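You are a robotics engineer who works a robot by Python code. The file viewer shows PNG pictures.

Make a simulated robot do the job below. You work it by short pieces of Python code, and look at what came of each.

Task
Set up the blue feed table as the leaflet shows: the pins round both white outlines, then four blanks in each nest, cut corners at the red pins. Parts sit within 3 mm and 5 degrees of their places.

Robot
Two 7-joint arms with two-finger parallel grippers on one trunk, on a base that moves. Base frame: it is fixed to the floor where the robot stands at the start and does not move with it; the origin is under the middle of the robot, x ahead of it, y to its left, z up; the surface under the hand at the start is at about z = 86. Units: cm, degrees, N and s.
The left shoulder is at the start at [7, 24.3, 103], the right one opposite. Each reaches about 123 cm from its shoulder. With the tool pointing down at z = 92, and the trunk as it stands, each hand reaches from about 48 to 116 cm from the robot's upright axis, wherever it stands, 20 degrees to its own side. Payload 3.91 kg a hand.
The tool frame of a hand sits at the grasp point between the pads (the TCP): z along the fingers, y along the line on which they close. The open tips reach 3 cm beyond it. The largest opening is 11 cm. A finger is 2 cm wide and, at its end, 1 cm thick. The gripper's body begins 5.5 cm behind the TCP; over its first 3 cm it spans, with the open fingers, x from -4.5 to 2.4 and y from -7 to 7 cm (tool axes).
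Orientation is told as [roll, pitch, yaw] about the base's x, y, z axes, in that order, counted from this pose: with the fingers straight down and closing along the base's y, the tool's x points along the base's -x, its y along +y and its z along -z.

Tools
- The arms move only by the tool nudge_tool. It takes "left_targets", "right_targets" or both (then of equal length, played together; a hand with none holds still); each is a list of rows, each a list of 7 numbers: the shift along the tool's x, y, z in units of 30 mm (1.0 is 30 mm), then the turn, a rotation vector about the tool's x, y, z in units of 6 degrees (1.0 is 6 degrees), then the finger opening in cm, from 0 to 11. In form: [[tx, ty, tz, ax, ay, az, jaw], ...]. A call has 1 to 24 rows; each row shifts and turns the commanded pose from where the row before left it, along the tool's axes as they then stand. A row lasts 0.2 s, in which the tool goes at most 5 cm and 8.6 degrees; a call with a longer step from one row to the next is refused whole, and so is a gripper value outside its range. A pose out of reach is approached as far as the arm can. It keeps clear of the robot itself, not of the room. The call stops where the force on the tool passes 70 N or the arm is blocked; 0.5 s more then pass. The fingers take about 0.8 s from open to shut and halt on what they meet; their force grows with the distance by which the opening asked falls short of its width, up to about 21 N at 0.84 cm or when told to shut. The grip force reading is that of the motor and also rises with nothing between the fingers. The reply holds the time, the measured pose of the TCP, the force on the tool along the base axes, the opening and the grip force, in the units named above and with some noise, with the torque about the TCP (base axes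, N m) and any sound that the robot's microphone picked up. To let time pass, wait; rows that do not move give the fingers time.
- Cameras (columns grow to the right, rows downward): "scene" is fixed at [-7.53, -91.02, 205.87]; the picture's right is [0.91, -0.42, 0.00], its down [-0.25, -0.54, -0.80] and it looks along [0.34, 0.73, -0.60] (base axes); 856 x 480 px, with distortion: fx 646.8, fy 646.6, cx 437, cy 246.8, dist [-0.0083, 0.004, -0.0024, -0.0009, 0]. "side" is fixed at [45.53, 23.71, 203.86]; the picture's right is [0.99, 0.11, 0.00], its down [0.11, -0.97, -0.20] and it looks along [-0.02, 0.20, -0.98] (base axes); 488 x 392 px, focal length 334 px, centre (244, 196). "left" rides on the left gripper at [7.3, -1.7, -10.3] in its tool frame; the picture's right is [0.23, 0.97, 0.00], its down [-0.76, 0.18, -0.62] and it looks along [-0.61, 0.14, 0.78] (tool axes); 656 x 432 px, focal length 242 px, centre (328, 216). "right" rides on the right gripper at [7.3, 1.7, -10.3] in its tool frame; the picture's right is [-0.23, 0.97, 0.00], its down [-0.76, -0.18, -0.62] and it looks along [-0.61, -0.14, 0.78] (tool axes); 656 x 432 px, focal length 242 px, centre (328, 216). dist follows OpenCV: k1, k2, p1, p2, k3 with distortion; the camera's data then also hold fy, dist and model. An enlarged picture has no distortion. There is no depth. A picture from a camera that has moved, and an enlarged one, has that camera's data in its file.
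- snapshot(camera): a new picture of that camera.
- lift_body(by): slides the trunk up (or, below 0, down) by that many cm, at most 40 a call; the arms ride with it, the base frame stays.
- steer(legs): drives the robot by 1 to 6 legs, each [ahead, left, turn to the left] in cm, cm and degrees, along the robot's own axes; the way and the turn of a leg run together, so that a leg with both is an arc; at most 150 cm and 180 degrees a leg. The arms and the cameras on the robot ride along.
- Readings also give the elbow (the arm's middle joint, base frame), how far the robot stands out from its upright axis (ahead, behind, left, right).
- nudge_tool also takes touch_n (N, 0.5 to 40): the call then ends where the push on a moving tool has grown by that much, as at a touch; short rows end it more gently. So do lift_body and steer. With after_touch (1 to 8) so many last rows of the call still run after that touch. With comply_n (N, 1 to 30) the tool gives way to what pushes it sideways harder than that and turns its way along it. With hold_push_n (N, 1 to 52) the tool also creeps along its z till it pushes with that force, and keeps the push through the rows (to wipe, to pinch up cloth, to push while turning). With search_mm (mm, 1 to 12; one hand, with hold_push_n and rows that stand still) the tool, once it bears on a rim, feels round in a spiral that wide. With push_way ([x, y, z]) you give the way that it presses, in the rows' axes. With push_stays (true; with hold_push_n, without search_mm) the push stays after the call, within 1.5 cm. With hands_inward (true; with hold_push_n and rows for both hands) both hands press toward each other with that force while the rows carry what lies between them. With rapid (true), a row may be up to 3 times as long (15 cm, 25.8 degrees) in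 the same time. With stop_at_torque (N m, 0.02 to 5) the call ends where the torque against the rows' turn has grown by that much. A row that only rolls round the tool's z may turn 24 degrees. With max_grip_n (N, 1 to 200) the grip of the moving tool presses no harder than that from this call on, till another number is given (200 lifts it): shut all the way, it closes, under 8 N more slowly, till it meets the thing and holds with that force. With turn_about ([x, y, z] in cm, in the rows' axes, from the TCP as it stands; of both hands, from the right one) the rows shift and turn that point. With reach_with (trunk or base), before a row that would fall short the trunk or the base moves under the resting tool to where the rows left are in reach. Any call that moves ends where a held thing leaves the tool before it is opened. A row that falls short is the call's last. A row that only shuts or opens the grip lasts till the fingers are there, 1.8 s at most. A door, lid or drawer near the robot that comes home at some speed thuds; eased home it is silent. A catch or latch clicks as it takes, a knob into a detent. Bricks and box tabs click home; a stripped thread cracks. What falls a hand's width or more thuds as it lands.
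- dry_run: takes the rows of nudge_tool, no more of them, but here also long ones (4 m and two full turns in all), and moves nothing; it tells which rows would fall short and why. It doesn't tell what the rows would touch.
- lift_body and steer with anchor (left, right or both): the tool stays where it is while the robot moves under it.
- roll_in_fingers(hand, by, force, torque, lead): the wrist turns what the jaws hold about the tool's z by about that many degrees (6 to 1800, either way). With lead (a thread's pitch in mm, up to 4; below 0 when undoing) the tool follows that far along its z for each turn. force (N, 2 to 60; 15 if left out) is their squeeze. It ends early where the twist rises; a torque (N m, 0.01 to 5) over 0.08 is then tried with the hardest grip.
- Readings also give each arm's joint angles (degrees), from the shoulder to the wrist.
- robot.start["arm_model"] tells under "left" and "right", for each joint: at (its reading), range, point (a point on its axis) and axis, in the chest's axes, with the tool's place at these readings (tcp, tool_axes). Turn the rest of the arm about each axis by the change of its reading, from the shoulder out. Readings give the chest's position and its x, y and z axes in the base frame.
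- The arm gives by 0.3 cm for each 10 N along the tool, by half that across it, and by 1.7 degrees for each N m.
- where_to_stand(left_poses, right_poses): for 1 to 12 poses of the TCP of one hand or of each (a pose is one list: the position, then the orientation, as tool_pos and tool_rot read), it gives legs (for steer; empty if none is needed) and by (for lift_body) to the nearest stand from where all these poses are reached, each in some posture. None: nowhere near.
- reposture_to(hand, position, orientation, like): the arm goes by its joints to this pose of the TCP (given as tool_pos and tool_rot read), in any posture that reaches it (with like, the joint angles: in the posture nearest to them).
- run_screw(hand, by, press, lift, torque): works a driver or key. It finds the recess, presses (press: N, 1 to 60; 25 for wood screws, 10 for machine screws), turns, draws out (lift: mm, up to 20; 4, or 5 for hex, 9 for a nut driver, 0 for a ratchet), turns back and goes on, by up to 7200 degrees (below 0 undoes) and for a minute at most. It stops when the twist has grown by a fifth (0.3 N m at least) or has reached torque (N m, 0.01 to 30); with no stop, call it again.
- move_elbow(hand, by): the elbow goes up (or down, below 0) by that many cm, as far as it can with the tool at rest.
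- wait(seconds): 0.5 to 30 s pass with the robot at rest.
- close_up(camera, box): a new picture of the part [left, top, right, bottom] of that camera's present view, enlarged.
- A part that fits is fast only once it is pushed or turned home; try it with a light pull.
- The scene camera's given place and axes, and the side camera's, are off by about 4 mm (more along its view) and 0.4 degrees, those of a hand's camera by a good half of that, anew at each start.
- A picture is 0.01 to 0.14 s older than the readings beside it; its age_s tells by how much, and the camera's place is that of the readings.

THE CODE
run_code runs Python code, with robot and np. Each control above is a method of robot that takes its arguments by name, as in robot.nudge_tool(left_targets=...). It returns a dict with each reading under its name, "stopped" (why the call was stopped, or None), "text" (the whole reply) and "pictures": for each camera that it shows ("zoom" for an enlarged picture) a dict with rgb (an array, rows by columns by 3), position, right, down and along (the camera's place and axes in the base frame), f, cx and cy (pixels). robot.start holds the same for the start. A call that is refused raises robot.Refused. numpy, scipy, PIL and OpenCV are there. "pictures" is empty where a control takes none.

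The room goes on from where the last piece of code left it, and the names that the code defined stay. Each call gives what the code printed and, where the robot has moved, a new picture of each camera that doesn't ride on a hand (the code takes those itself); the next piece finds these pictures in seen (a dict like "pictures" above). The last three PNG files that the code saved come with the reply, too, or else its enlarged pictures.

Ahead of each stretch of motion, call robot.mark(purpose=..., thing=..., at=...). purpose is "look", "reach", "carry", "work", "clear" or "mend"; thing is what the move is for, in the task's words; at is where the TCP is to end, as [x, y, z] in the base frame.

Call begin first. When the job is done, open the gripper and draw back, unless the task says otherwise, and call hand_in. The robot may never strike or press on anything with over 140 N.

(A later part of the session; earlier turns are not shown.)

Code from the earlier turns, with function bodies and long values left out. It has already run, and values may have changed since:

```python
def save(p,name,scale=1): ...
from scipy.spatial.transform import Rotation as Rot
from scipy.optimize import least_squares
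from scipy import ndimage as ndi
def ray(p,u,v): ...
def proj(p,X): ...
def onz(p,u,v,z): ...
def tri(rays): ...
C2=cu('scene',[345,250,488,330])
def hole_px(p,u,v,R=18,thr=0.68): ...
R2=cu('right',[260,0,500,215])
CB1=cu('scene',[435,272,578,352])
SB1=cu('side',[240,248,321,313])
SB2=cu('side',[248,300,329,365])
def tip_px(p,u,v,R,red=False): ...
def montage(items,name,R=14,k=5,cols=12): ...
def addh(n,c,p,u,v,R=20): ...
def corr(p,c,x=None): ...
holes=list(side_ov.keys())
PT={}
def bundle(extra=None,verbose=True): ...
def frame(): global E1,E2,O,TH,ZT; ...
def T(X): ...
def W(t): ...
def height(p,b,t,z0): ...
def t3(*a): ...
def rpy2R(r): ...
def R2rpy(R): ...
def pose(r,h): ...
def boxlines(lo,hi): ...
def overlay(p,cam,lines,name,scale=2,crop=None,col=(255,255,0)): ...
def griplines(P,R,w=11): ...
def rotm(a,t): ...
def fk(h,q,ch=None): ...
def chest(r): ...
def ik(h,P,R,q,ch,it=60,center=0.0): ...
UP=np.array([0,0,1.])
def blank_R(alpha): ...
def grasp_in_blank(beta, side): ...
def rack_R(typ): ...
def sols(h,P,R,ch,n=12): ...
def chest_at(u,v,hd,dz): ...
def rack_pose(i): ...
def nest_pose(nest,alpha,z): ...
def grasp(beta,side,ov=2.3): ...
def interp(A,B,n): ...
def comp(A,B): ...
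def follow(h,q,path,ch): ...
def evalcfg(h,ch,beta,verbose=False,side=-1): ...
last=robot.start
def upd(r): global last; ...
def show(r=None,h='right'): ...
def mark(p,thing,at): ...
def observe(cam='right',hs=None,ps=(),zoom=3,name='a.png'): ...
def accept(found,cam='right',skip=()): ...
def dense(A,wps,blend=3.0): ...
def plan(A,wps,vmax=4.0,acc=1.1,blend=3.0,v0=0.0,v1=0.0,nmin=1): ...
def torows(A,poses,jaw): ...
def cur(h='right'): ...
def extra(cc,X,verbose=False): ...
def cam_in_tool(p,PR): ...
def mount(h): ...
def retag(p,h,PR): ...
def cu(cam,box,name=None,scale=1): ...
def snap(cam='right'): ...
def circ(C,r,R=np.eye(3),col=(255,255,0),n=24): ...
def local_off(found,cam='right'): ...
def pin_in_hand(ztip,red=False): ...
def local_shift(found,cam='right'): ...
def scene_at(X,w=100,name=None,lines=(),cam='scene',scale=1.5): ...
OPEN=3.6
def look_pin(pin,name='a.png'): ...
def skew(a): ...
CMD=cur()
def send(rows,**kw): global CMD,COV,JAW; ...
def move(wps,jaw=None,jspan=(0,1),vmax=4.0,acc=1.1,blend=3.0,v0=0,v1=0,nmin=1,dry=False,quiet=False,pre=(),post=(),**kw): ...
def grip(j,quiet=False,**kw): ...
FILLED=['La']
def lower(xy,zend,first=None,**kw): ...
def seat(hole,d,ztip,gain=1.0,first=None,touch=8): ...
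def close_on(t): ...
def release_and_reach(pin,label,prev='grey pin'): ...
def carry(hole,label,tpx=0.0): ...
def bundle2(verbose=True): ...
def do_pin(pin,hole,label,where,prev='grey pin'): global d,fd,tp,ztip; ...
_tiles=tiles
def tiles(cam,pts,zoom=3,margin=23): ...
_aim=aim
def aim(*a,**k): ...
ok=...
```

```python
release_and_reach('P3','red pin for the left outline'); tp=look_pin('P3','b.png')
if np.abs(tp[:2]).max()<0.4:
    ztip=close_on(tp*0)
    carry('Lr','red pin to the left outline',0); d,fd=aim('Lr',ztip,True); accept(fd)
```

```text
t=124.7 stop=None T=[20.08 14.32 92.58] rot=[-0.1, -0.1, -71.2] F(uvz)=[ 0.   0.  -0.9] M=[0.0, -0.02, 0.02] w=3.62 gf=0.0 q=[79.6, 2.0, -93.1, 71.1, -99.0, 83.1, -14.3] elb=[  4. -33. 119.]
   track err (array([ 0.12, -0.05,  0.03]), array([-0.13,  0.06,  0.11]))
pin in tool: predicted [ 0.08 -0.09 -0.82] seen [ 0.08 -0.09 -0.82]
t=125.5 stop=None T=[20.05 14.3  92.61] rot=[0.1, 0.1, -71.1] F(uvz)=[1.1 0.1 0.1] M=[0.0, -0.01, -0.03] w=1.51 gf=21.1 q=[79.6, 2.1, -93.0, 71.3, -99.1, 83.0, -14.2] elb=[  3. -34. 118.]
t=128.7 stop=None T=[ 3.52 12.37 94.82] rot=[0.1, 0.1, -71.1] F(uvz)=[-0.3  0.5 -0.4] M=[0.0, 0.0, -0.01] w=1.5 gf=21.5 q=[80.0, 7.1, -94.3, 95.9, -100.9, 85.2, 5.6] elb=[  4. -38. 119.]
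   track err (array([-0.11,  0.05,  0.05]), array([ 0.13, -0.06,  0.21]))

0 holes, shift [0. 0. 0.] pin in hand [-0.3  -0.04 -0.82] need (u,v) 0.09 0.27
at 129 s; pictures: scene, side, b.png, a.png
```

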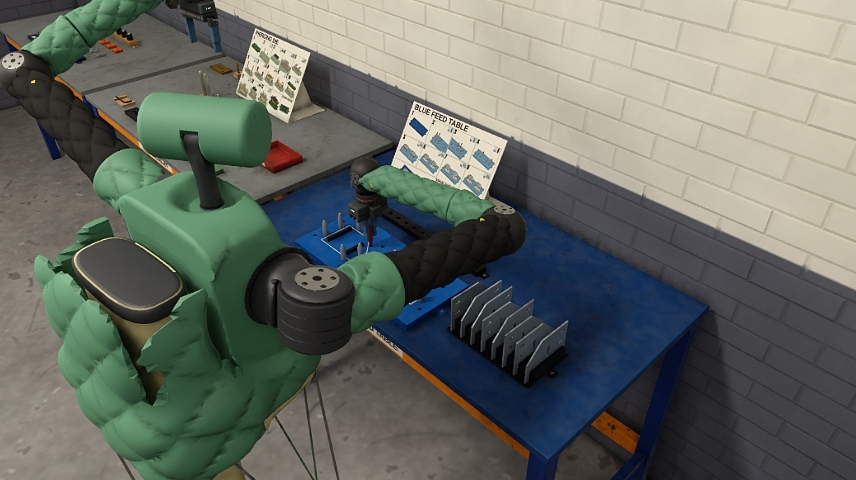

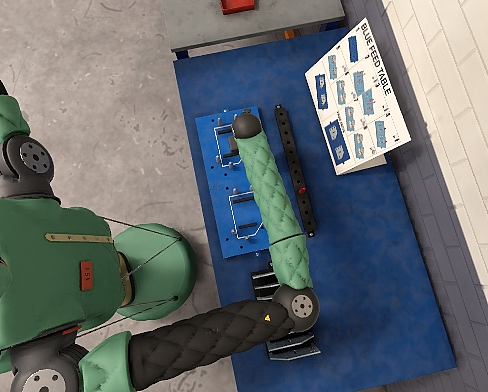

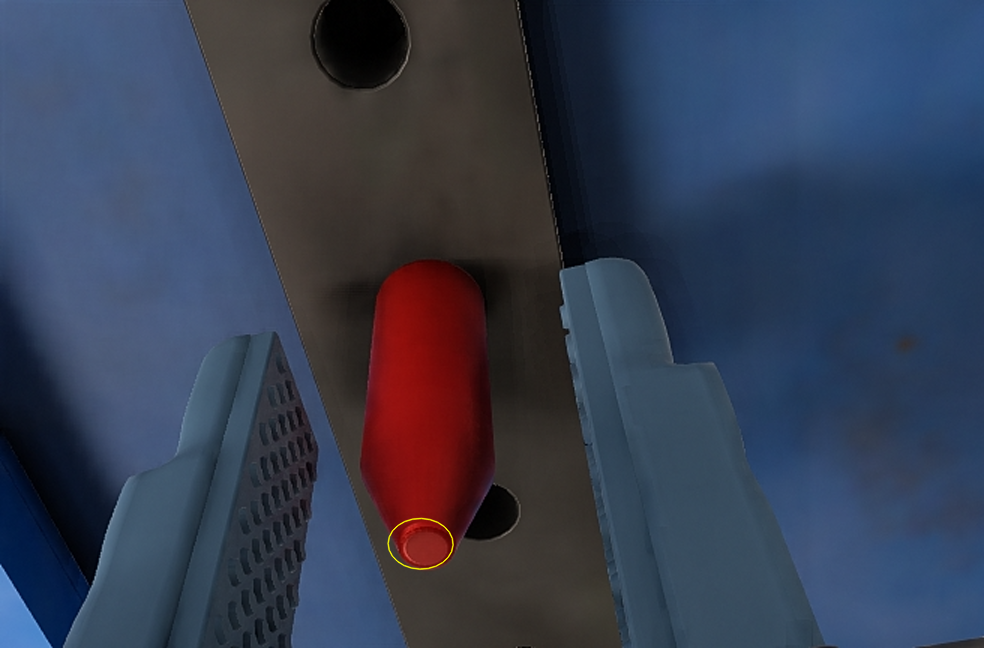

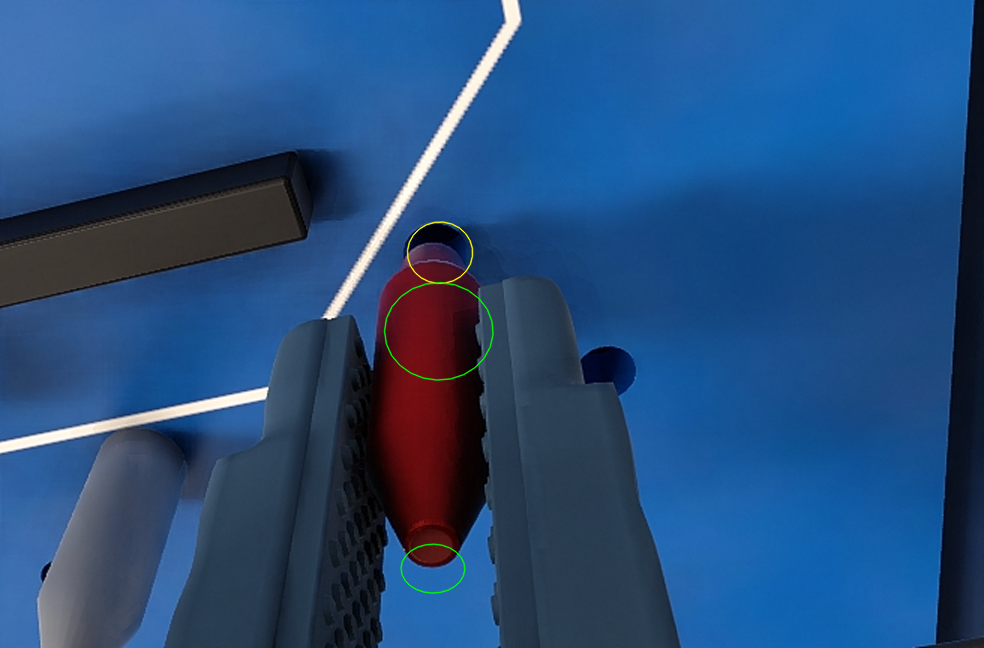

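```python
def rim_fit(zz,hole):
    q=corr(zz,'right'); im=np.asarray(zz['rgb']).astype(float)[...,2]; im=ndi.gaussian_filter(im,0.7); pts=[]
    for a in np.radians(np.linspace(-75,75,21)):
        dv=E2*np.cos(a)+E1*np.sin(a); rr=np.linspace(0.3,0.8,101); uv=proj(q,PT[hole]+rr[:,None]*dv)
        g=np.gradient(ndi.map_coordinates(im,[uv[:,1]-.5,uv[:,0]-.5],order=1)); k=np.argmax(g); pts.append(PT[hole]+rr[k]*dv)
    pts=np.array(pts); s=least_squares(lambda t:np.linalg.norm(pts[:,:2]-PT[hole][:2]-t,axis=1)-0.525,np.zeros(2),loss='cauchy',f_scale=0.015)
    return np.array([*s.x,0]),np.median(np.abs(s.fun))
def aim_red(hole,ztip,tipuv,shuv):
    P,R=cur(); zz=cu('right',[280,100,400,240]); q=corr(zz,'right'); t,e=rim_fit(zz,hole)
    out=[]
    for (u,v),zt in((tipuv,ztip),(shuv,ztip+5.4)):
        o,dd=ray(q,u/1.5,v/1.5); o=R.T@(o-P); dd=R.T@dd; out.append(o+dd*(zt-o[2])/dd[2])
    print('rim shift (u,v)',round(t@E1,2),round(t@E2,2),e.round(3),'tip',out[0].round(2),'shoulder',out[1].round(2))
    x=(out[0][0]+out[1][0]-0.79)/2
    d=PT[hole]+t-(P+R@np.array([x,0.03,ztip+6.9])); print('need',round(d@E1,2),round(d@E2,2))
    overlay(zz,'right',circ(PT[hole]+t,.525)+circ(P+R@np.array([x,0.03,ztip]),0.35,R,(0,255,0))+circ(P+R@np.array([x,0.03,ztip+5.4]),0.8,R,(0,255,0)),'a.png',2)
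    return d[:2]-0.04*E2[:2]
d=aim_red('Lr',ztip,(432,544),(434,260))
```

```text
rim shift (u,v) -0.07 -0.02 0.002 tip [ 0.05  0.03 -0.82] shoulder [0.83 0.22 4.58]
need 0.02 -0.09
at 129 s; pictures: a.png
```

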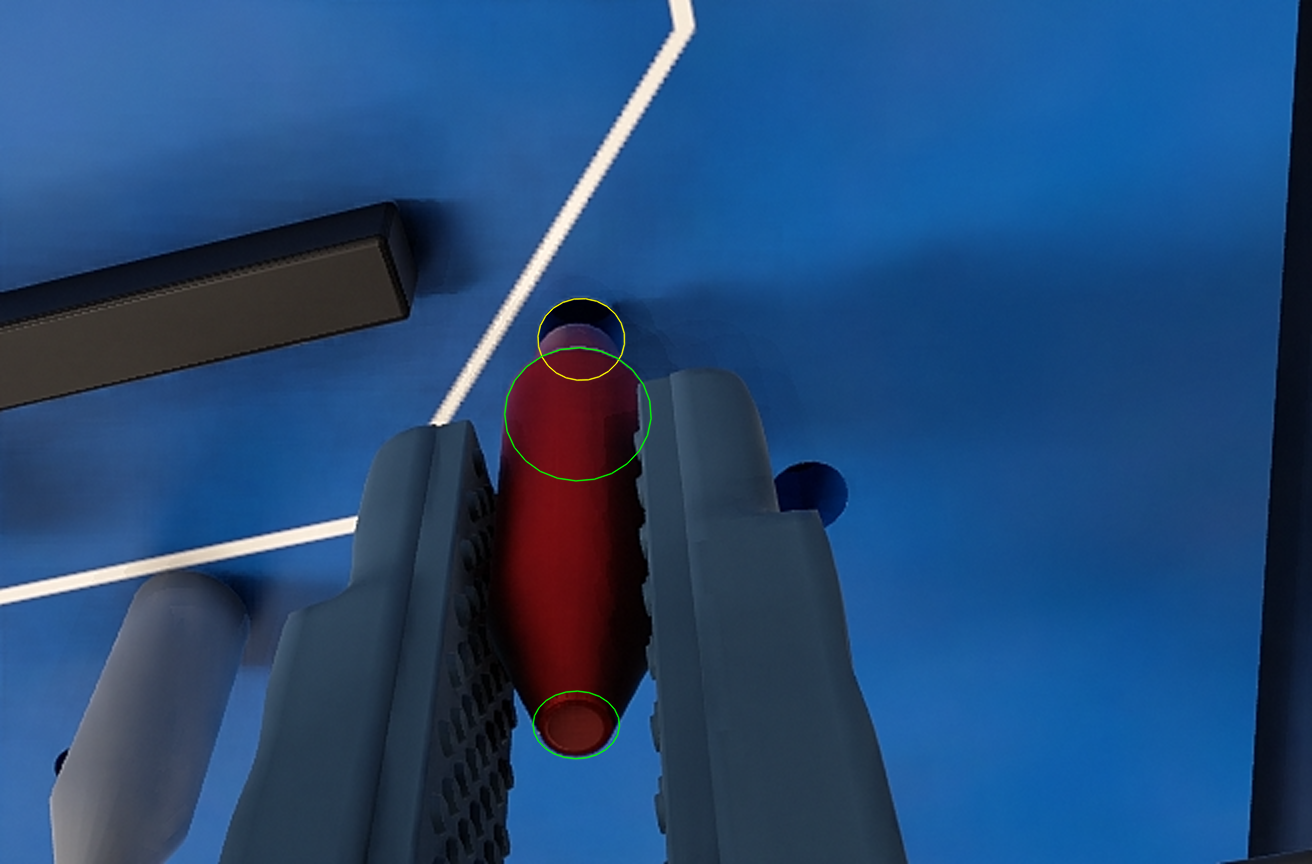

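```python
ok=seat('Lr',d+0.03*E2[:2],ztip,first=0.1)
if ok:
    release_and_reach('P8','red pin for the right outline','red pin'); tp=look_pin('P8','b.png')
    if np.abs(tp[:2]).max()<0.4:
        ztip=close_on(tp*0)
        carry('Rr','red pin to the right outline',0); d=aim_red('Rr',ztip,(432,544),(434,260))
```

```text
t=131.1 stop=stopped in row 9 (right hand): the force on the tool changed by as much as was asked; the commanded pose now lies on the row's line, as far along as the tool got T=[ 3.49 12.32 92.9 ] rot=[0.0, 0.0, -71.1] F(uvz)=[-0.4 -0.7 -1.3] M=[-0.05, -0.06, -0.02] w=1.5 gf=20.4 q=[79.0, 6.9, -95.2, 95.2, -102.0, 84.3, 5.2] elb=[  4. -38. 118.]
seat expected 92.75 got 92.9 OK
t=134.7 stop=None T=[19.91 -4.74 92.44] rot=[0.0, 0.0, -71.1] F(uvz)=[ 0.1 -0.1 -0.3] M=[0.03, 0.01, 0.02] w=3.61 gf=0.0 q=[79.4, 21.7, -93.3, 89.9, -100.1, 82.6, -15.0] elb=[  3. -52. 119.]
   track err (array([-0.04, -0.09, -0.11]), array([ 0.  , -0.  ,  0.21]))
pin in tool: predicted [ 0.12  0.07 -0.98] seen [ 0.12  0.07 -0.98]
t=135.5 stop=None T=[19.9  -4.72 92.4 ] rot=[-0.1, -0.1, -71.3] F(uvz)=[ 0.6  0.1 -1.1] M=[0.0, 0.02, 0.01] w=1.52 gf=20.4 q=[79.4, 21.7, -93.3, 89.9, -100.1, 82.6, -15.0] elb=[  3. -52. 119.]
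t=139.1 stop=None T=[  3.54 -14.02  94.46] rot=[-0.1, 0.0, -71.3] F(uvz)=[ 0.4  0.2 -1.1] M=[-0.01, -0.02, -0.01] w=1.52 gf=21.2 q=[79.4, 35.2, -95.0, 117.8, -103.1, 84.2, -0.5] elb=[ -1. -64. 120.]
   track err (array([-0.09,  0.11, -0.21]), array([-0.03,  0.09,  0.01]))
rim shift (u,v) -0.03 0.12 0.005 tip [ 0.17  0.06 -0.97] shoulder [0.9  0.24 4.43]
need 0.06 -0.09
at 139 s; pictures: scene, side, b.png, a.png
```

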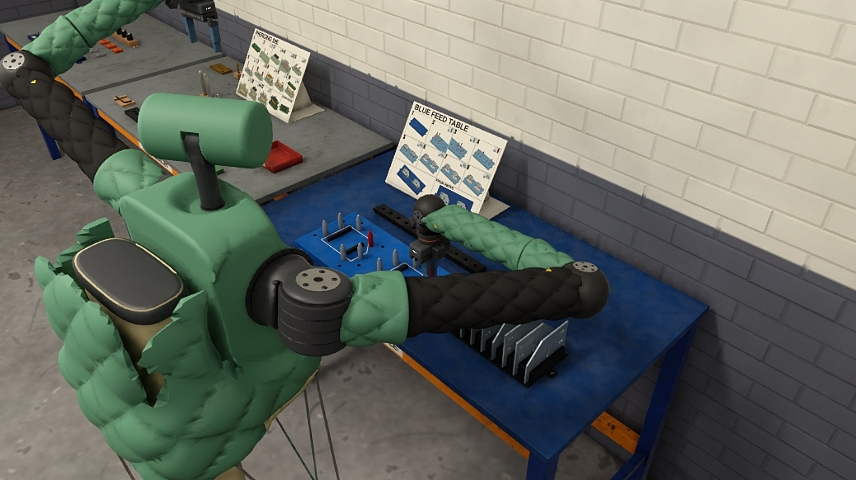

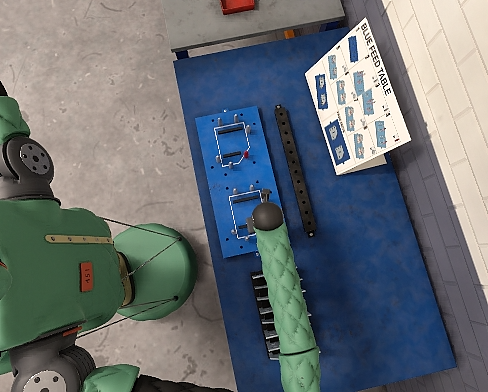

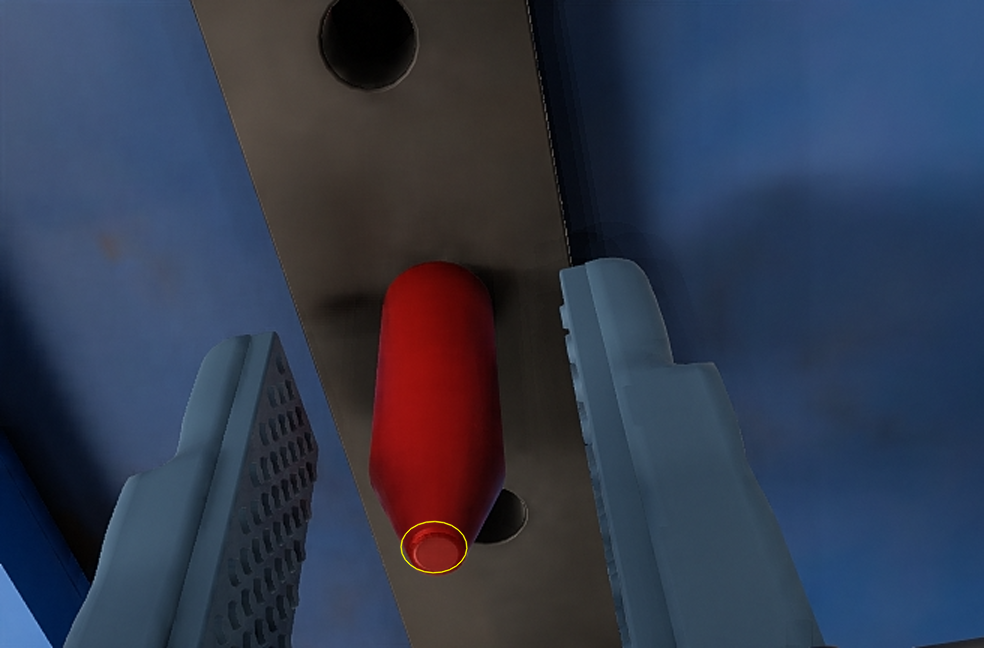

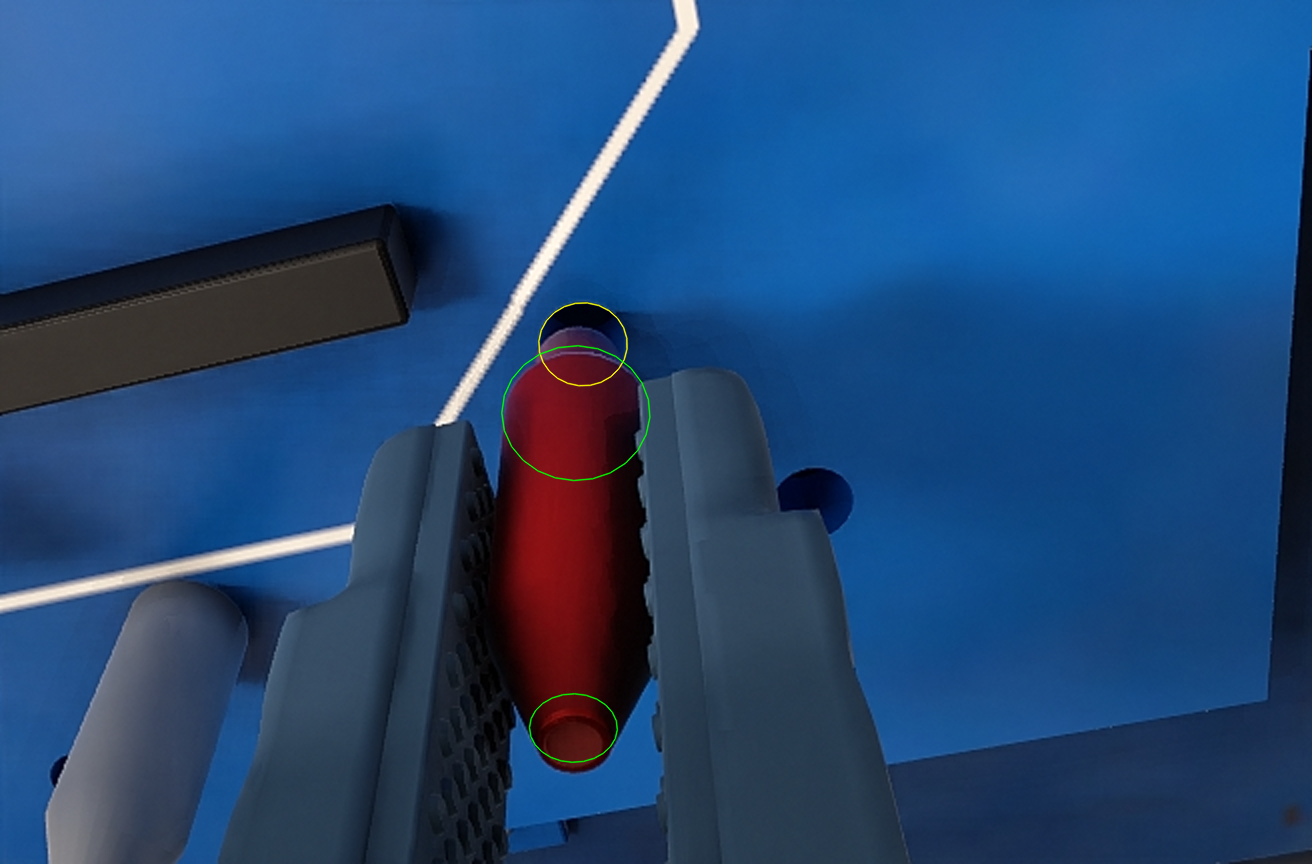

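```python
d=aim_red('Rr',ztip,(430.5,555),(433.5,264))
ok=seat('Rr',d+0.02*E2[:2],ztip,first=0.1)
bundle2(False); frame(); print(TH,ZT,T(PT['La']))
```

```text
rim shift (u,v) -0.03 0.12 0.005 tip [ 0.03  0.01 -0.97] shoulder [0.85 0.22 4.43]
need 0.06 0.01
t=141.5 stop=stopped in row 9 (right hand): the force on the tool changed by as much as was asked; the commanded pose now lies on the row's line, as far along as the tool got T=[  3.64 -14.15  92.6 ] rot=[0.0, 0.0, -71.3] F(uvz)=[-1.1 -1.3  1.3] M=[-0.09, 0.01, -0.01] w=1.52 gf=21.2 q=[78.1, 35.1, -95.7, 117.0, -104.8, 83.2, -0.8] elb=[ -2. -64. 118.]
seat expected 92.59 got 92.6 OK
18.70198628317551 88.1078695017114 [-2.99985349 26.44122951 88.10653615]
at 141 s; pictures: scene, side, a.png
```

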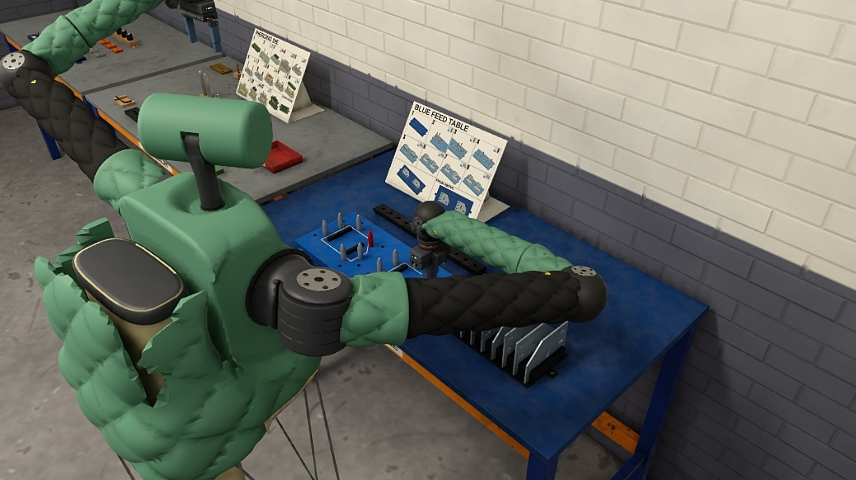

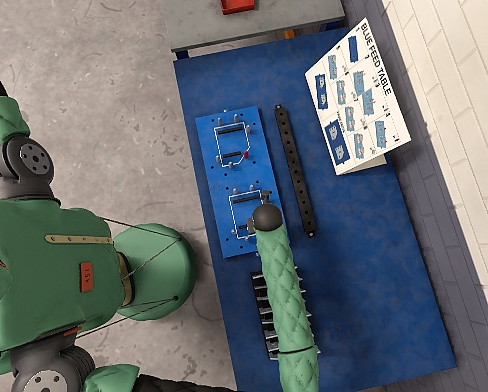

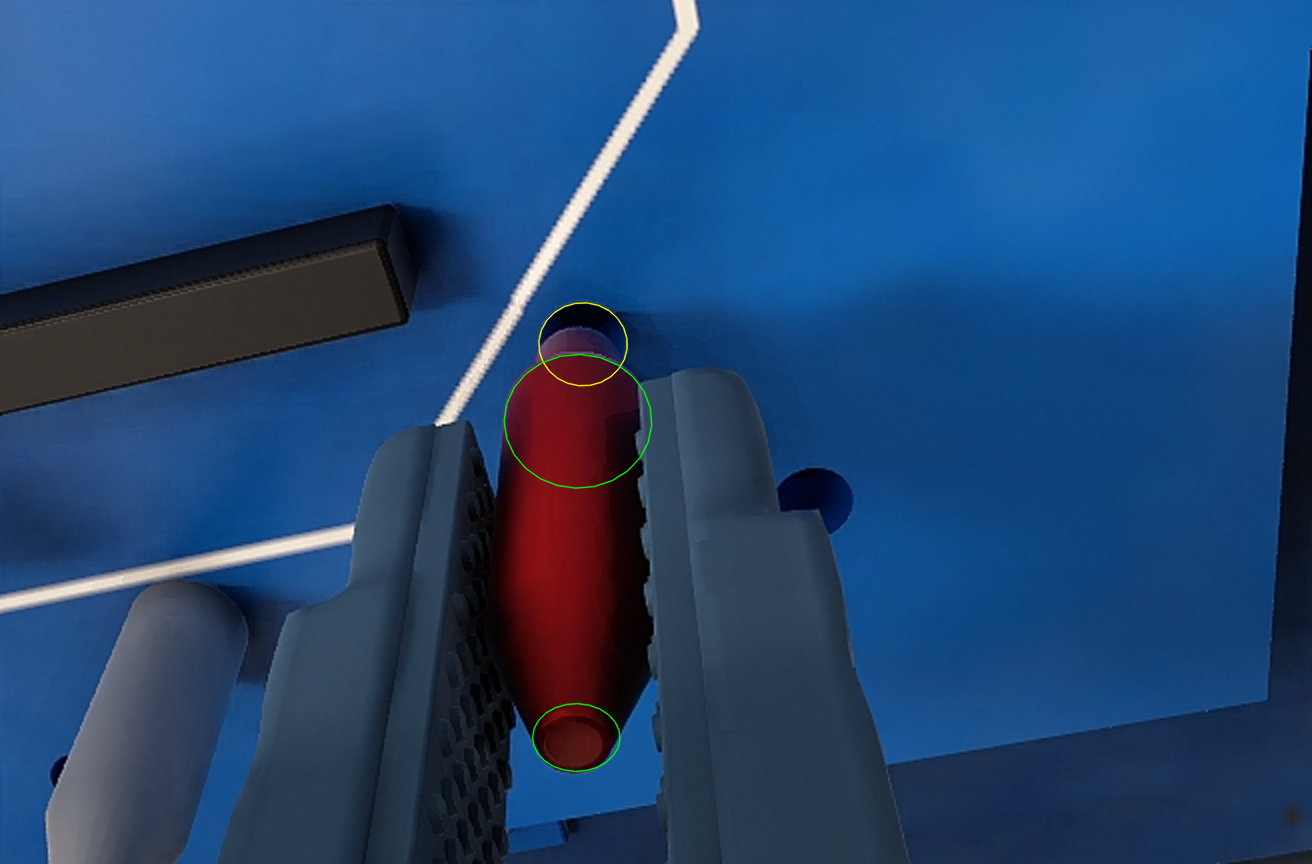

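```python
cb=corr(CB1,'scene'); r2=corr(R2,'right'); s1=corr(SB1,'side'); s2=corr(SB2,'side')
M=[(0,((cb,1.5,151,245),(r2,2,941,48),(s1,1.5,117,272))),(0,((cb,1.5,391,90),(r2,2,1022,390),(s1,1.5,399,210))),
(1,((cb,1.5,597,72),(r2,2,948,574),(s1,1.5,565,283))),(1,((cb,1.5,363,226),(r2,2,868,310),(s1,1.5,283,346))),
(2,((cb,1.5,689,129),(s1,1.5,591,390))),(2,((cb,1.5,456,286),(r2,2,756,376),(s1,1.5,305,454))),
(3,((cb,1.5,430,434),(r2,2,582,292),(s2,1.5,848-732,123))),(4,((cb,1.5,882,247),(r2,2,674,713),(s2,1.5,1305-732,135))),
(5,((cb,1.5,867,392),(r2,2,537,656),(s2,1.5,1186-732,278))),(6,((cb,1.5,970,456),(r2,2,455,704),(s2,1.5,1213-732,391))),(7,((cb,1.5,1190,437),(r2,2,445,827),(s2,1.5,1387-732,471)))]
for i,a in M: print(i,*t3(*a))
print('thickness',T(onz(s1,115/1.5,265/1.5,97.3))-T(onz(s1,118/1.5,278/1.5,97.3)))
c2=corr(C2,'scene'); print('rail',height(c2,(353/1.5,283/1.5),(353/1.5,255/1.5),ZT),height(c2,(546/1.5,421/1.5),(546/1.5,394/1.5),ZT))
for n in('Ra','Rb','Rc','Rr','Rd','Re','La','Lb','Lc','Lr','Ld','Le'): print(n,T(PT[n]).round(2),end=' ')
```

```text
0 [ -3.5  -29.64  97.29] [0.03 0.05 0.03]
0 [  6.48 -29.65  97.3 ] [0.01 0.02 0.02]
1 [ 11.49 -33.26  97.28] [0.02 0.03 0.02]
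1 [  1.54 -33.22  97.27] [0.03 0.03 0.02]
2 [ 11.47 -36.87  97.33] [0.03 0.03]
2 [  1.47 -36.85  97.36] [0.01 0.02 0.01]
3 [ -3.48 -40.46  97.29] [0.03 0.09 0.07]
4 [ 11.52 -44.05  97.29] [0.03 0.02 0.03]
5 [  6.49 -47.59  97.26] [0.03 0.07 0.05]
6 [  6.49 -51.24  97.38] [0.03 0.04 0.03]
7 [ 11.5  -54.86  97.27] [0.02 0.04 0.04]
thickness [-0.00603308  0.44677575  0.        ]
rail (array([-4.44, -3.6 , 88.11]), np.float64(1.1448008743075206)) (array([ -4.43, -12.81,  88.11]), np.float64(1.0948379365453604))
Ra [-3.   -0.   88.11] Rb [ 3.    0.   88.11] Rc [ 6.42 -4.92 88.11] Rr [  3.65 -14.08  88.11] Rd [ -2.5  -16.85  88.11] Re [ -6.42 -13.63  88.11] La [-3.   26.44 88.11] Lb [ 3.   26.44 88.11] Lc [ 6.43 21.51 88.11] Lr [ 3.65 12.35 88.11] Ld [-2.5   9.58 88.11] Le [-6.42 12.8  88.11]
at 141 s; pictures: none, as the robot has not moved
```

```python
NV={'L':26.44,'R':0.0}; BETA=12; OV=2.5; ZS=89.25; THK=0.5
BL={i:('F' if i in(0,3,5,6) else 'N',-29.65-3.6*i) for i in range(8)}
def rack_pose(i):
    typ,v=BL[i]; return W([-3.5 if typ=='F' else 11.5,v,86.3]),rack_R(typ)
def nest_pose(nest,alpha,z,u=-5.4): return W([u,NV[nest]-0.925,z]),blank_R(alpha)
def grasp(beta=None,ov=None):
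    beta=BETA if beta is None else beta; ov=OV if ov is None else ov
    G=grasp_in_blank(beta,-1); d=-G[:,2]; edge=np.array([7.6,11,0]); return edge+d*(3-ov),G
def inv(A): return (-A[1].T@A[0],A[1].T)
BPOLY=np.array([[0,0],[15,0],[15,6],[10,11],[0,11]],float)
def blank_lines(B,col=(255,255,0),th=None):
    th=THK if th is None else th; L=[]
    for s in(-1,1):
        pts=[B[0]+B[1]@np.array([*p,s*th/2]) for p in BPOLY]; L+=[(pts[k],pts[(k+1)%5],col) for k in range(5)]
    return L
def blank_pts(B):
    pts=[BPOLY[k]+(BPOLY[(k+1)%5]-BPOLY[k])*s for k in range(5) for s in np.linspace(0,1,12,endpoint=False)]
    return B[0]+np.c_[np.array(pts),np.zeros(len(pts))]@B[1].T
def sstep(x): x=np.clip(x,0,1); return x*x*(3-2*x)
def blank_ori(typ,yaw,tilt):
    # yaw 0..1 from rack to nest heading; tilt = slope of w above horizontal
    Rz=Rot.from_euler('z',(1-yaw)*(90 if typ=='F' else -90),degrees=True).as_matrix(); return Rz@blank_R(tilt)
def transfer_wps(i,nest,g,alpha,zhover,lift=12.3):
    typ=BL[i][0]; A=comp(rack_pose(i),g); B=comp(nest_pose(nest,alpha,zhover),g)
    top=A[0]+UP*lift; wps=[(A[0]+UP*(lift-1.5),A[1],2.0)]
    for s in np.linspace(0,1,13)[1:-1]:
        yaw=sstep(s/0.8) if typ=='F' else sstep(s/0.9); tl=sstep((s-0.1)/0.9) if typ=='F' else sstep(s/0.9)
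        R=blank_ori(typ,yaw,90+(alpha-90)*tl)@g[1]
        e=sstep(s)*0.5+0.5*s; p=top+(B[0]-top)*e; p[2]=top[2]+1.0*np.sin(np.pi*min(1,s*2))+(B[0][2]+1.0-top[2])*sstep((s-0.4)/0.6)
        wps.append((p,R,3.0))
    return A,wps+[B]
def clear_blank(B,others):
    X=T(blank_pts(B)); m=99
    for j in others:
        v=BL[j][1]; dd=np.maximum(np.abs(X-[4,v,91.8])-[7.5,.25,5.5],0); m=min(m,np.linalg.norm(dd,axis=1).min())
    return m,X[:,2].min()
def seg_box(a,b,others):
    X=T(a+(b-a)*np.linspace(0,1,60)[:,None]); m=99
    for j in others: m=min(m,np.linalg.norm(np.maximum(np.abs(X-[4,BL[j][1],91.8])-[7.5,.25,5.5],0),axis=1).min())
    return m
g=grasp(); chn=chest(last)
for i,nest in((0,'L'),(1,'R'),(2,'L'),(3,'R'),(6,'L'),(7,'R')):
    A,wps=transfer_wps(i,nest,g,16,95.0); ps=plan(A,wps,4.5,1.1)
    q0=[80,50,-100,120,-90,82,-105 if BL[i][0]=='F' else 80]
    q,e,m,pts=ik('right',A[0],A[1],q0,chn,it=30,center=5); print(i,nest,len(ps),'rows; start',q.round(0))
    ms=[];cl=[];zm=[]
    for P,R in ps+[comp(nest_pose(nest,16,ZS+.25),g)]:
        q,e,m,pts=ik('right',P,R,q,chn,it=14,center=5); ms.append(round(m-10*e)); c,zz_=clear_blank(comp((P,R),inv(g)),range(i+1,8)); cl.append(round(c,1)); zm.append(round(zz_,1))
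    print('  margins',ms,'\n  clear',[float(c) for c in cl],'\n  zmin',[float(c) for c in zm],'\n  end',q.round(0),T(pts[3]).round(0),'forearm axis to rack',round(seg_box(pts[3],pts[5],range(i+1,8)),1))
```

```text
0 L 23 rows; start [  84.   51.  -98.  119.  -87.   85. -107.]
  margins [25, 25, 24, 24, 24, 26, 26, 26, 26, 26, 26, 26, 26, 26, 26, 27, 28, 28, 26, 23, 21, 20, 20, 19] 
  clear [3.3, 3.3, 3.3, 3.3, 5.0, 7.6, 9.0, 10.1, 11.2, 12.4, 13.7, 15.2, 17.1, 19.2, 21.8, 24.7, 28.0, 31.8, 36.0, 39.4, 41.7, 43.1, 43.5, 43.5] 
  zmin [86.8, 88.4, 91.1, 94.8, 98.5, 99.4, 99.6, 99.6, 99.7, 99.7, 99.8, 99.6, 99.5, 99.2, 99.0, 98.7, 98.3, 97.8, 97.1, 96.5, 95.8, 95.2, 95.0, 89.5] 
  end [ 72.  -3. -97.  54. -29.  96. -21.] [  1. -29. 112.] forearm axis to rack 15.0
1 R 22 rows; start [  83.   58.  -98.  130. -114.   80.   81.]
  margins [14, 14, 13, 13, 13, 13, 14, 16, 17, 20, 22, 25, 29, 32, 36, 33, 27, 22, 17, 16, 16, 17, 17] 
  clear [3.3, 3.3, 3.3, 3.3, 4.8, 7.0, 8.6, 10.1, 11.4, 12.4, 13.3, 14.0, 14.4, 14.8, 15.2, 15.6, 16.0, 16.7, 17.8, 19.3, 20.3, 20.7, 20.7] 
  zmin [86.8, 88.4, 91.0, 94.7, 98.7, 99.5, 99.8, 100.0, 100.3, 100.5, 100.8, 100.8, 100.8, 100.8, 100.7, 100.3, 99.9, 99.1, 98.0, 96.5, 95.4, 95.0, 89.5] 
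  end [ 69.  25. -93.  81. -35.  98. -20.] [  0. -55. 111.] forearm axis to rack 7.4
2 L 23 rows; start [  82.   62.  -97.  130. -114.   79.   77.]
  margins [14, 13, 13, 12, 12, 13, 14, 16, 18, 21, 24, 28, 32, 37, 42, 37, 32, 26, 21, 18, 17, 17, 17, 17] 
  clear [3.3, 3.3, 3.3, 3.3, 5.5, 9.9, 13.4, 16.5, 19.1, 21.5, 23.7, 25.8, 27.8, 29.9, 32.1, 34.4, 36.9, 39.9, 43.3, 46.5, 48.8, 50.2, 50.7, 50.7] 
  zmin [86.8, 88.4, 91.1, 94.8, 98.5, 99.4, 99.7, 100.0, 100.3, 100.5, 100.8, 100.8, 100.8, 100.8, 100.7, 100.4, 99.9, 99.2, 98.1, 97.1, 96.0, 95.3, 95.0, 89.5] 
  end [ 69.  -3. -91.  54. -36.  98. -18.] [  0. -29. 109.] forearm axis to rack 16.3
3 R 23 rows; start [  84.   62.  -97.  120.  -88.   86. -116.]
  margins [24, 23, 23, 22, 22, 22, 22, 22, 21, 21, 21, 21, 21, 21, 22, 23, 24, 24, 24, 23, 21, 20, 20, 20] 
  clear [3.3, 3.3, 3.3, 3.3, 4.3, 5.9, 6.4, 6.7, 6.9, 7.3, 7.8, 8.6, 9.5, 10.7, 12.3, 14.2, 16.4, 19.0, 21.9, 24.4, 26.4, 27.5, 27.9, 27.9] 
  zmin [86.8, 88.3, 90.8, 94.4, 98.4, 99.4, 99.6, 99.6, 99.7, 99.7, 99.8, 99.7, 99.5, 99.3, 99.1, 98.8, 98.4, 98.0, 97.4, 96.7, 96.0, 95.3, 95.0, 89.5] 
  end [  75.   24. -101.   81.  -30.   95.  -25.] [  2. -54. 115.] forearm axis to rack 12.2
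6 L 25 rows; start [  83.   72.  -96.  119.  -89.   87. -127.]
  margins [25, 25, 24, 21, 19, 19, 20, 20, 20, 20, 20, 21, 22, 23, 24, 25, 26, 27, 28, 27, 25, 22, 21, 20, 20, 19] 
  clear [3.3, 3.3, 3.3, 3.3, 5.0, 8.5, 11.5, 13.9, 16.0, 18.1, 20.4, 22.8, 25.5, 28.5, 31.9, 35.6, 39.8, 44.4, 49.0, 53.4, 57.5, 60.9, 63.3, 64.6, 65.1, 65.1] 
  zmin [86.8, 88.3, 90.9, 94.4, 98.1, 99.3, 99.5, 99.6, 99.6, 99.7, 99.7, 99.7, 99.6, 99.4, 99.2, 99.0, 98.6, 98.2, 97.7, 97.2, 96.7, 96.2, 95.6, 95.2, 95.0, 89.5] 
  end [ 72.  -3. -97.  54. -30.  96. -21.] [  1. -29. 112.] forearm axis to rack 29.6
7 R 23 rows; start [  80.   81.  -95.  128. -111.   73.   56.]
  margins [16, 15, 15, 14, 14, 14, 15, 16, 17, 19, 22, 24, 27, 30, 34, 31, 26, 22, 18, 16, 16, 17, 17, 18] 
  clear [99.0, 99.0, 99.0, 99.0, 99.0, 99.0, 99.0, 99.0, 99.0, 99.0, 99.0, 99.0, 99.0, 99.0, 99.0, 99.0, 99.0, 99.0, 99.0, 99.0, 99.0, 99.0, 99.0, 99.0] 
  zmin [86.8, 88.4, 90.9, 94.5, 98.3, 99.4, 99.7, 100.0, 100.2, 100.5, 100.7, 100.8, 100.8, 100.8, 100.7, 100.5, 100.0, 99.4, 98.4, 97.2, 96.1, 95.3, 95.0, 89.5] 
  end [ 70.  25. -94.  81. -35.  97. -20.] [  0. -55. 111.] forearm axis to rack 99
at 141 s; pictures: none, as the robot has not moved
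```

```python
g=grasp(); A=comp(rack_pose(1),g); print(T(A[0]).round(2),R2rpy(A[1]).round(1))
P,R=CMD; mark('clear','red pin',P+UP*7); grip(OPEN,quiet=True)
P,R=CMD
wps=[(np.array([*P[:2],99.5]),R,3.0),(A[0]+UP*6.5,A[1],3.0),(A[0],A[1])]
print(move(wps,jaw=2.1,jspan=(0.3,0.7),acc=0.9,dry=True)['text'])
mark('reach','blank 1 for the left nest',A[0])
r=move(wps,jaw=2.1,jspan=(0.3,0.7),acc=0.9)
pr=snap(); P,R=cur()
overlay(pr,'right',griplines(P,R,2.1)[:24]+sum([blank_lines(rack_pose(i),(0,255,0)) for i in(0,1,2)],[]),'a.png',2);
```

```text
[  3.8  -33.25  97.79] [   0.    12.  -161.3]
20 rows
every row is in reach
t=146.6 stop=None T=[  3.88 -33.24  97.8 ] rot=[0.1, 11.8, -161.0] F(uvz)=[ 0.  -0.5  0.8] M=[-0.02, -0.01, 0.02] w=2.14 gf=0.0 q=[74.9, 58.4, -88.3, 130.4, -115.2, 84.1, 78.9] elb=[-14. -82. 120.]
   track err (array([0.08, 0.01, 0.01]), array([-0.16,  0.16,  0.28]))
at 147 s; pictures: scene, side, a.png
```

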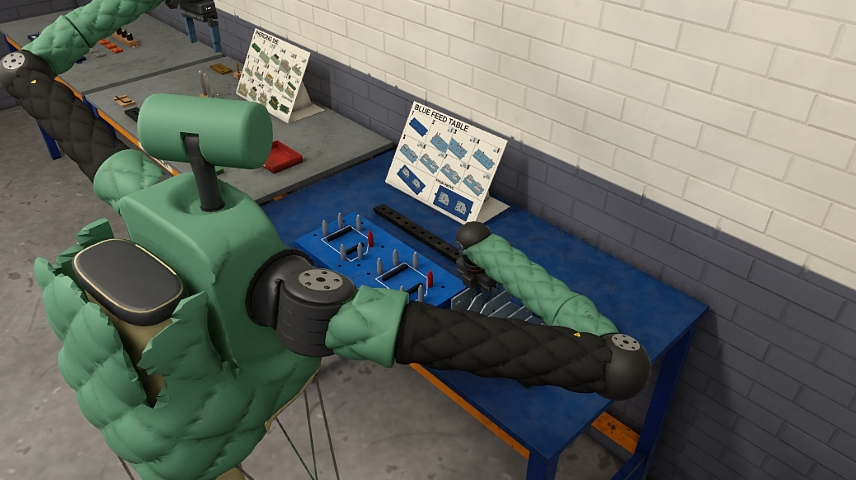

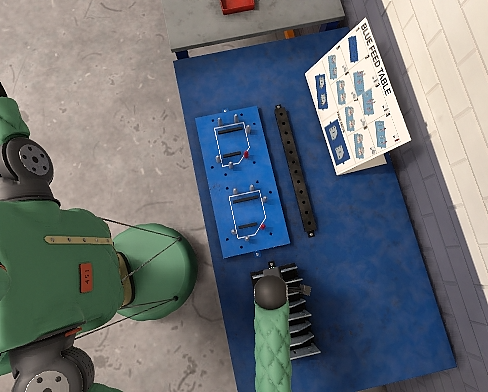

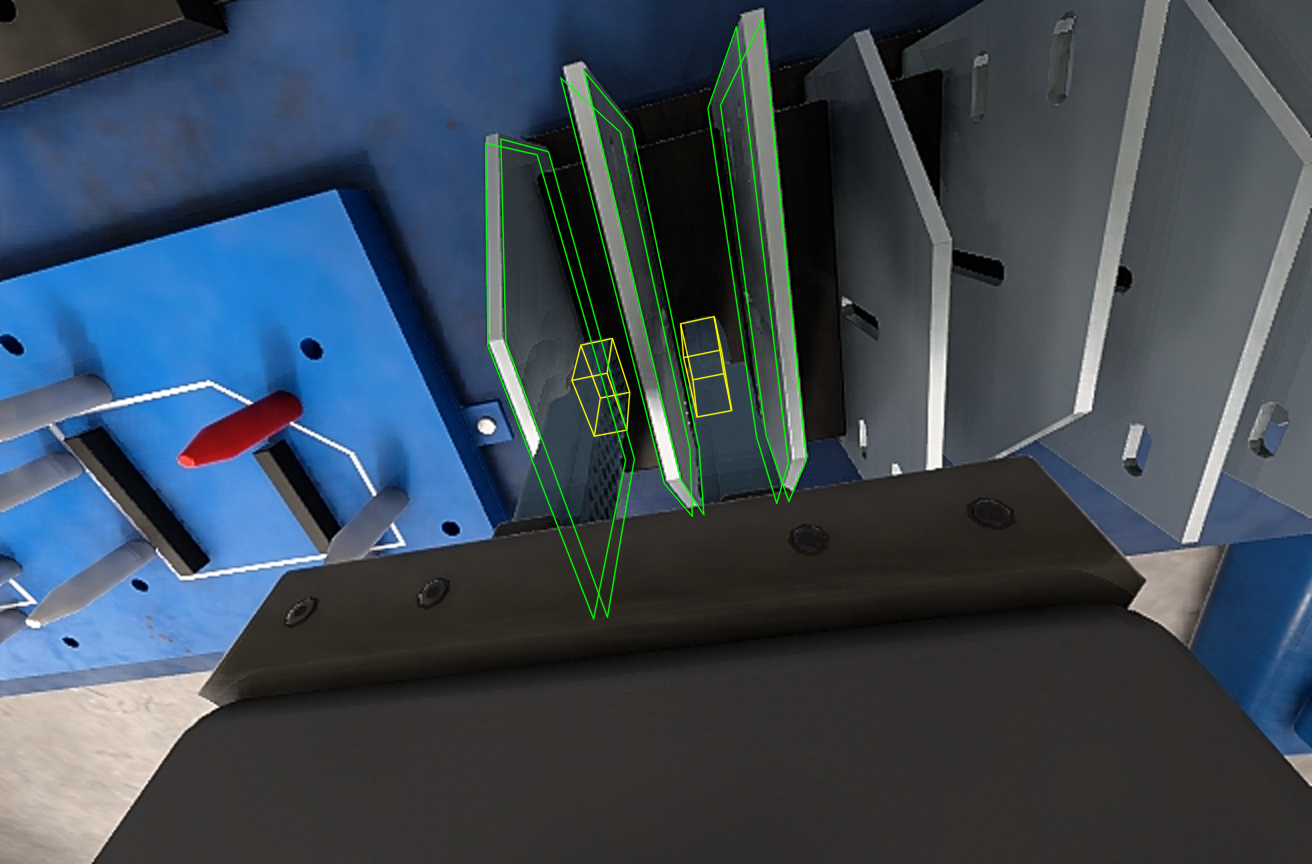

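```python
free=[n for n in holes if n not in FILLED]
_,fd0=None,None
def observe2(hs,name='a.png',zoom=3):
    global tiles
    old=tiles; tiles=lambda cam,pts,zoom=3,margin=12:_tiles(cam,pts,zoom,12)
    try: return observe(hs=hs,name=name,zoom=zoom)
    finally: tiles=old
fd=observe2(free); t,n=local_shift(fd); print(n,t@E1,t@E2,t[2])
zb=cu('right',[230,0,430,140]); overlay(zb,'right',sum([blank_lines((rack_pose(i)[0]+t,rack_pose(i)[1]),(0,255,0)) for i in(0,1,2)],[]),'b.png',2);
```

```text
Rd2 [-1.  -2.1] Ra2 [-2.9 -2.1] Le2 [-3.  -1.8] Rr2 [-2.2 -4.6] 
4 0.1522651016149157 -0.04399513931981728 0.04658080853066323
at 147 s; pictures: a.png, b.png
```

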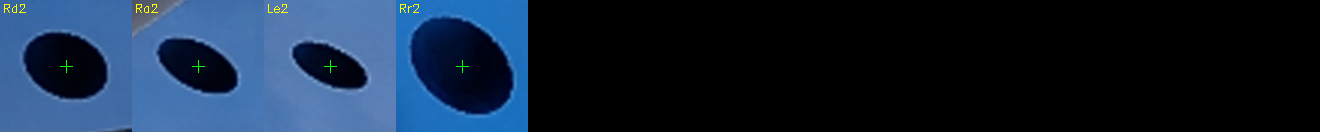

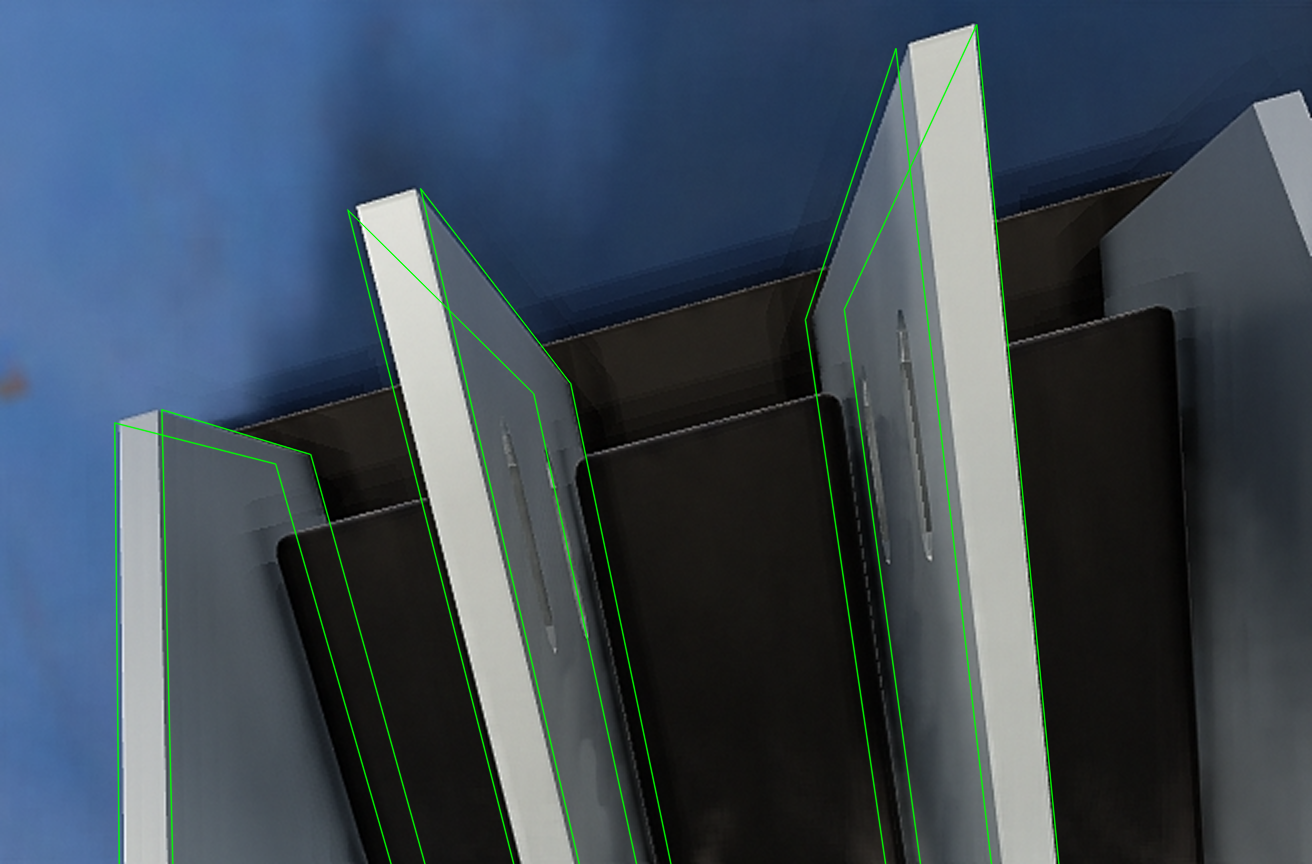

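```python
THK=0.4; accept(fd)
Bw=(rack_pose(1)[0]+t,rack_pose(1)[1]); gt=comp(inv(Bw),cur()); print(gt[0].round(2),g[0].round(2),np.degrees(Rot.from_matrix(gt[1]@g[1].T).as_rotvec()).round(2))
grip(0)
A,wps=transfer_wps(1,'L',g,16,95.0)
wps[0]=(CMD[0]+UP*10.8,CMD[1],2.0)
print(move(wps,vmax=4.5,dry=True)['text'])
```

```text
[ 7.77 11.45  0.05] [ 7.7  11.49  0.  ] [0.1  0.28 0.2 ]
t=147.4 stop=None T=[  3.86 -33.23  97.79] rot=[0.1, 12.0, -161.2] F(uvz)=[-2.6 -0.4  0.4] M=[-0.04, -0.07, -0.01] w=0.39 gf=21.0 q=[74.8, 58.4, -88.3, 130.4, -115.5, 84.1, 79.3] elb=[-14. -82. 120.]
23 rows
every row is in reach
at 147 s; pictures: scene, side
```

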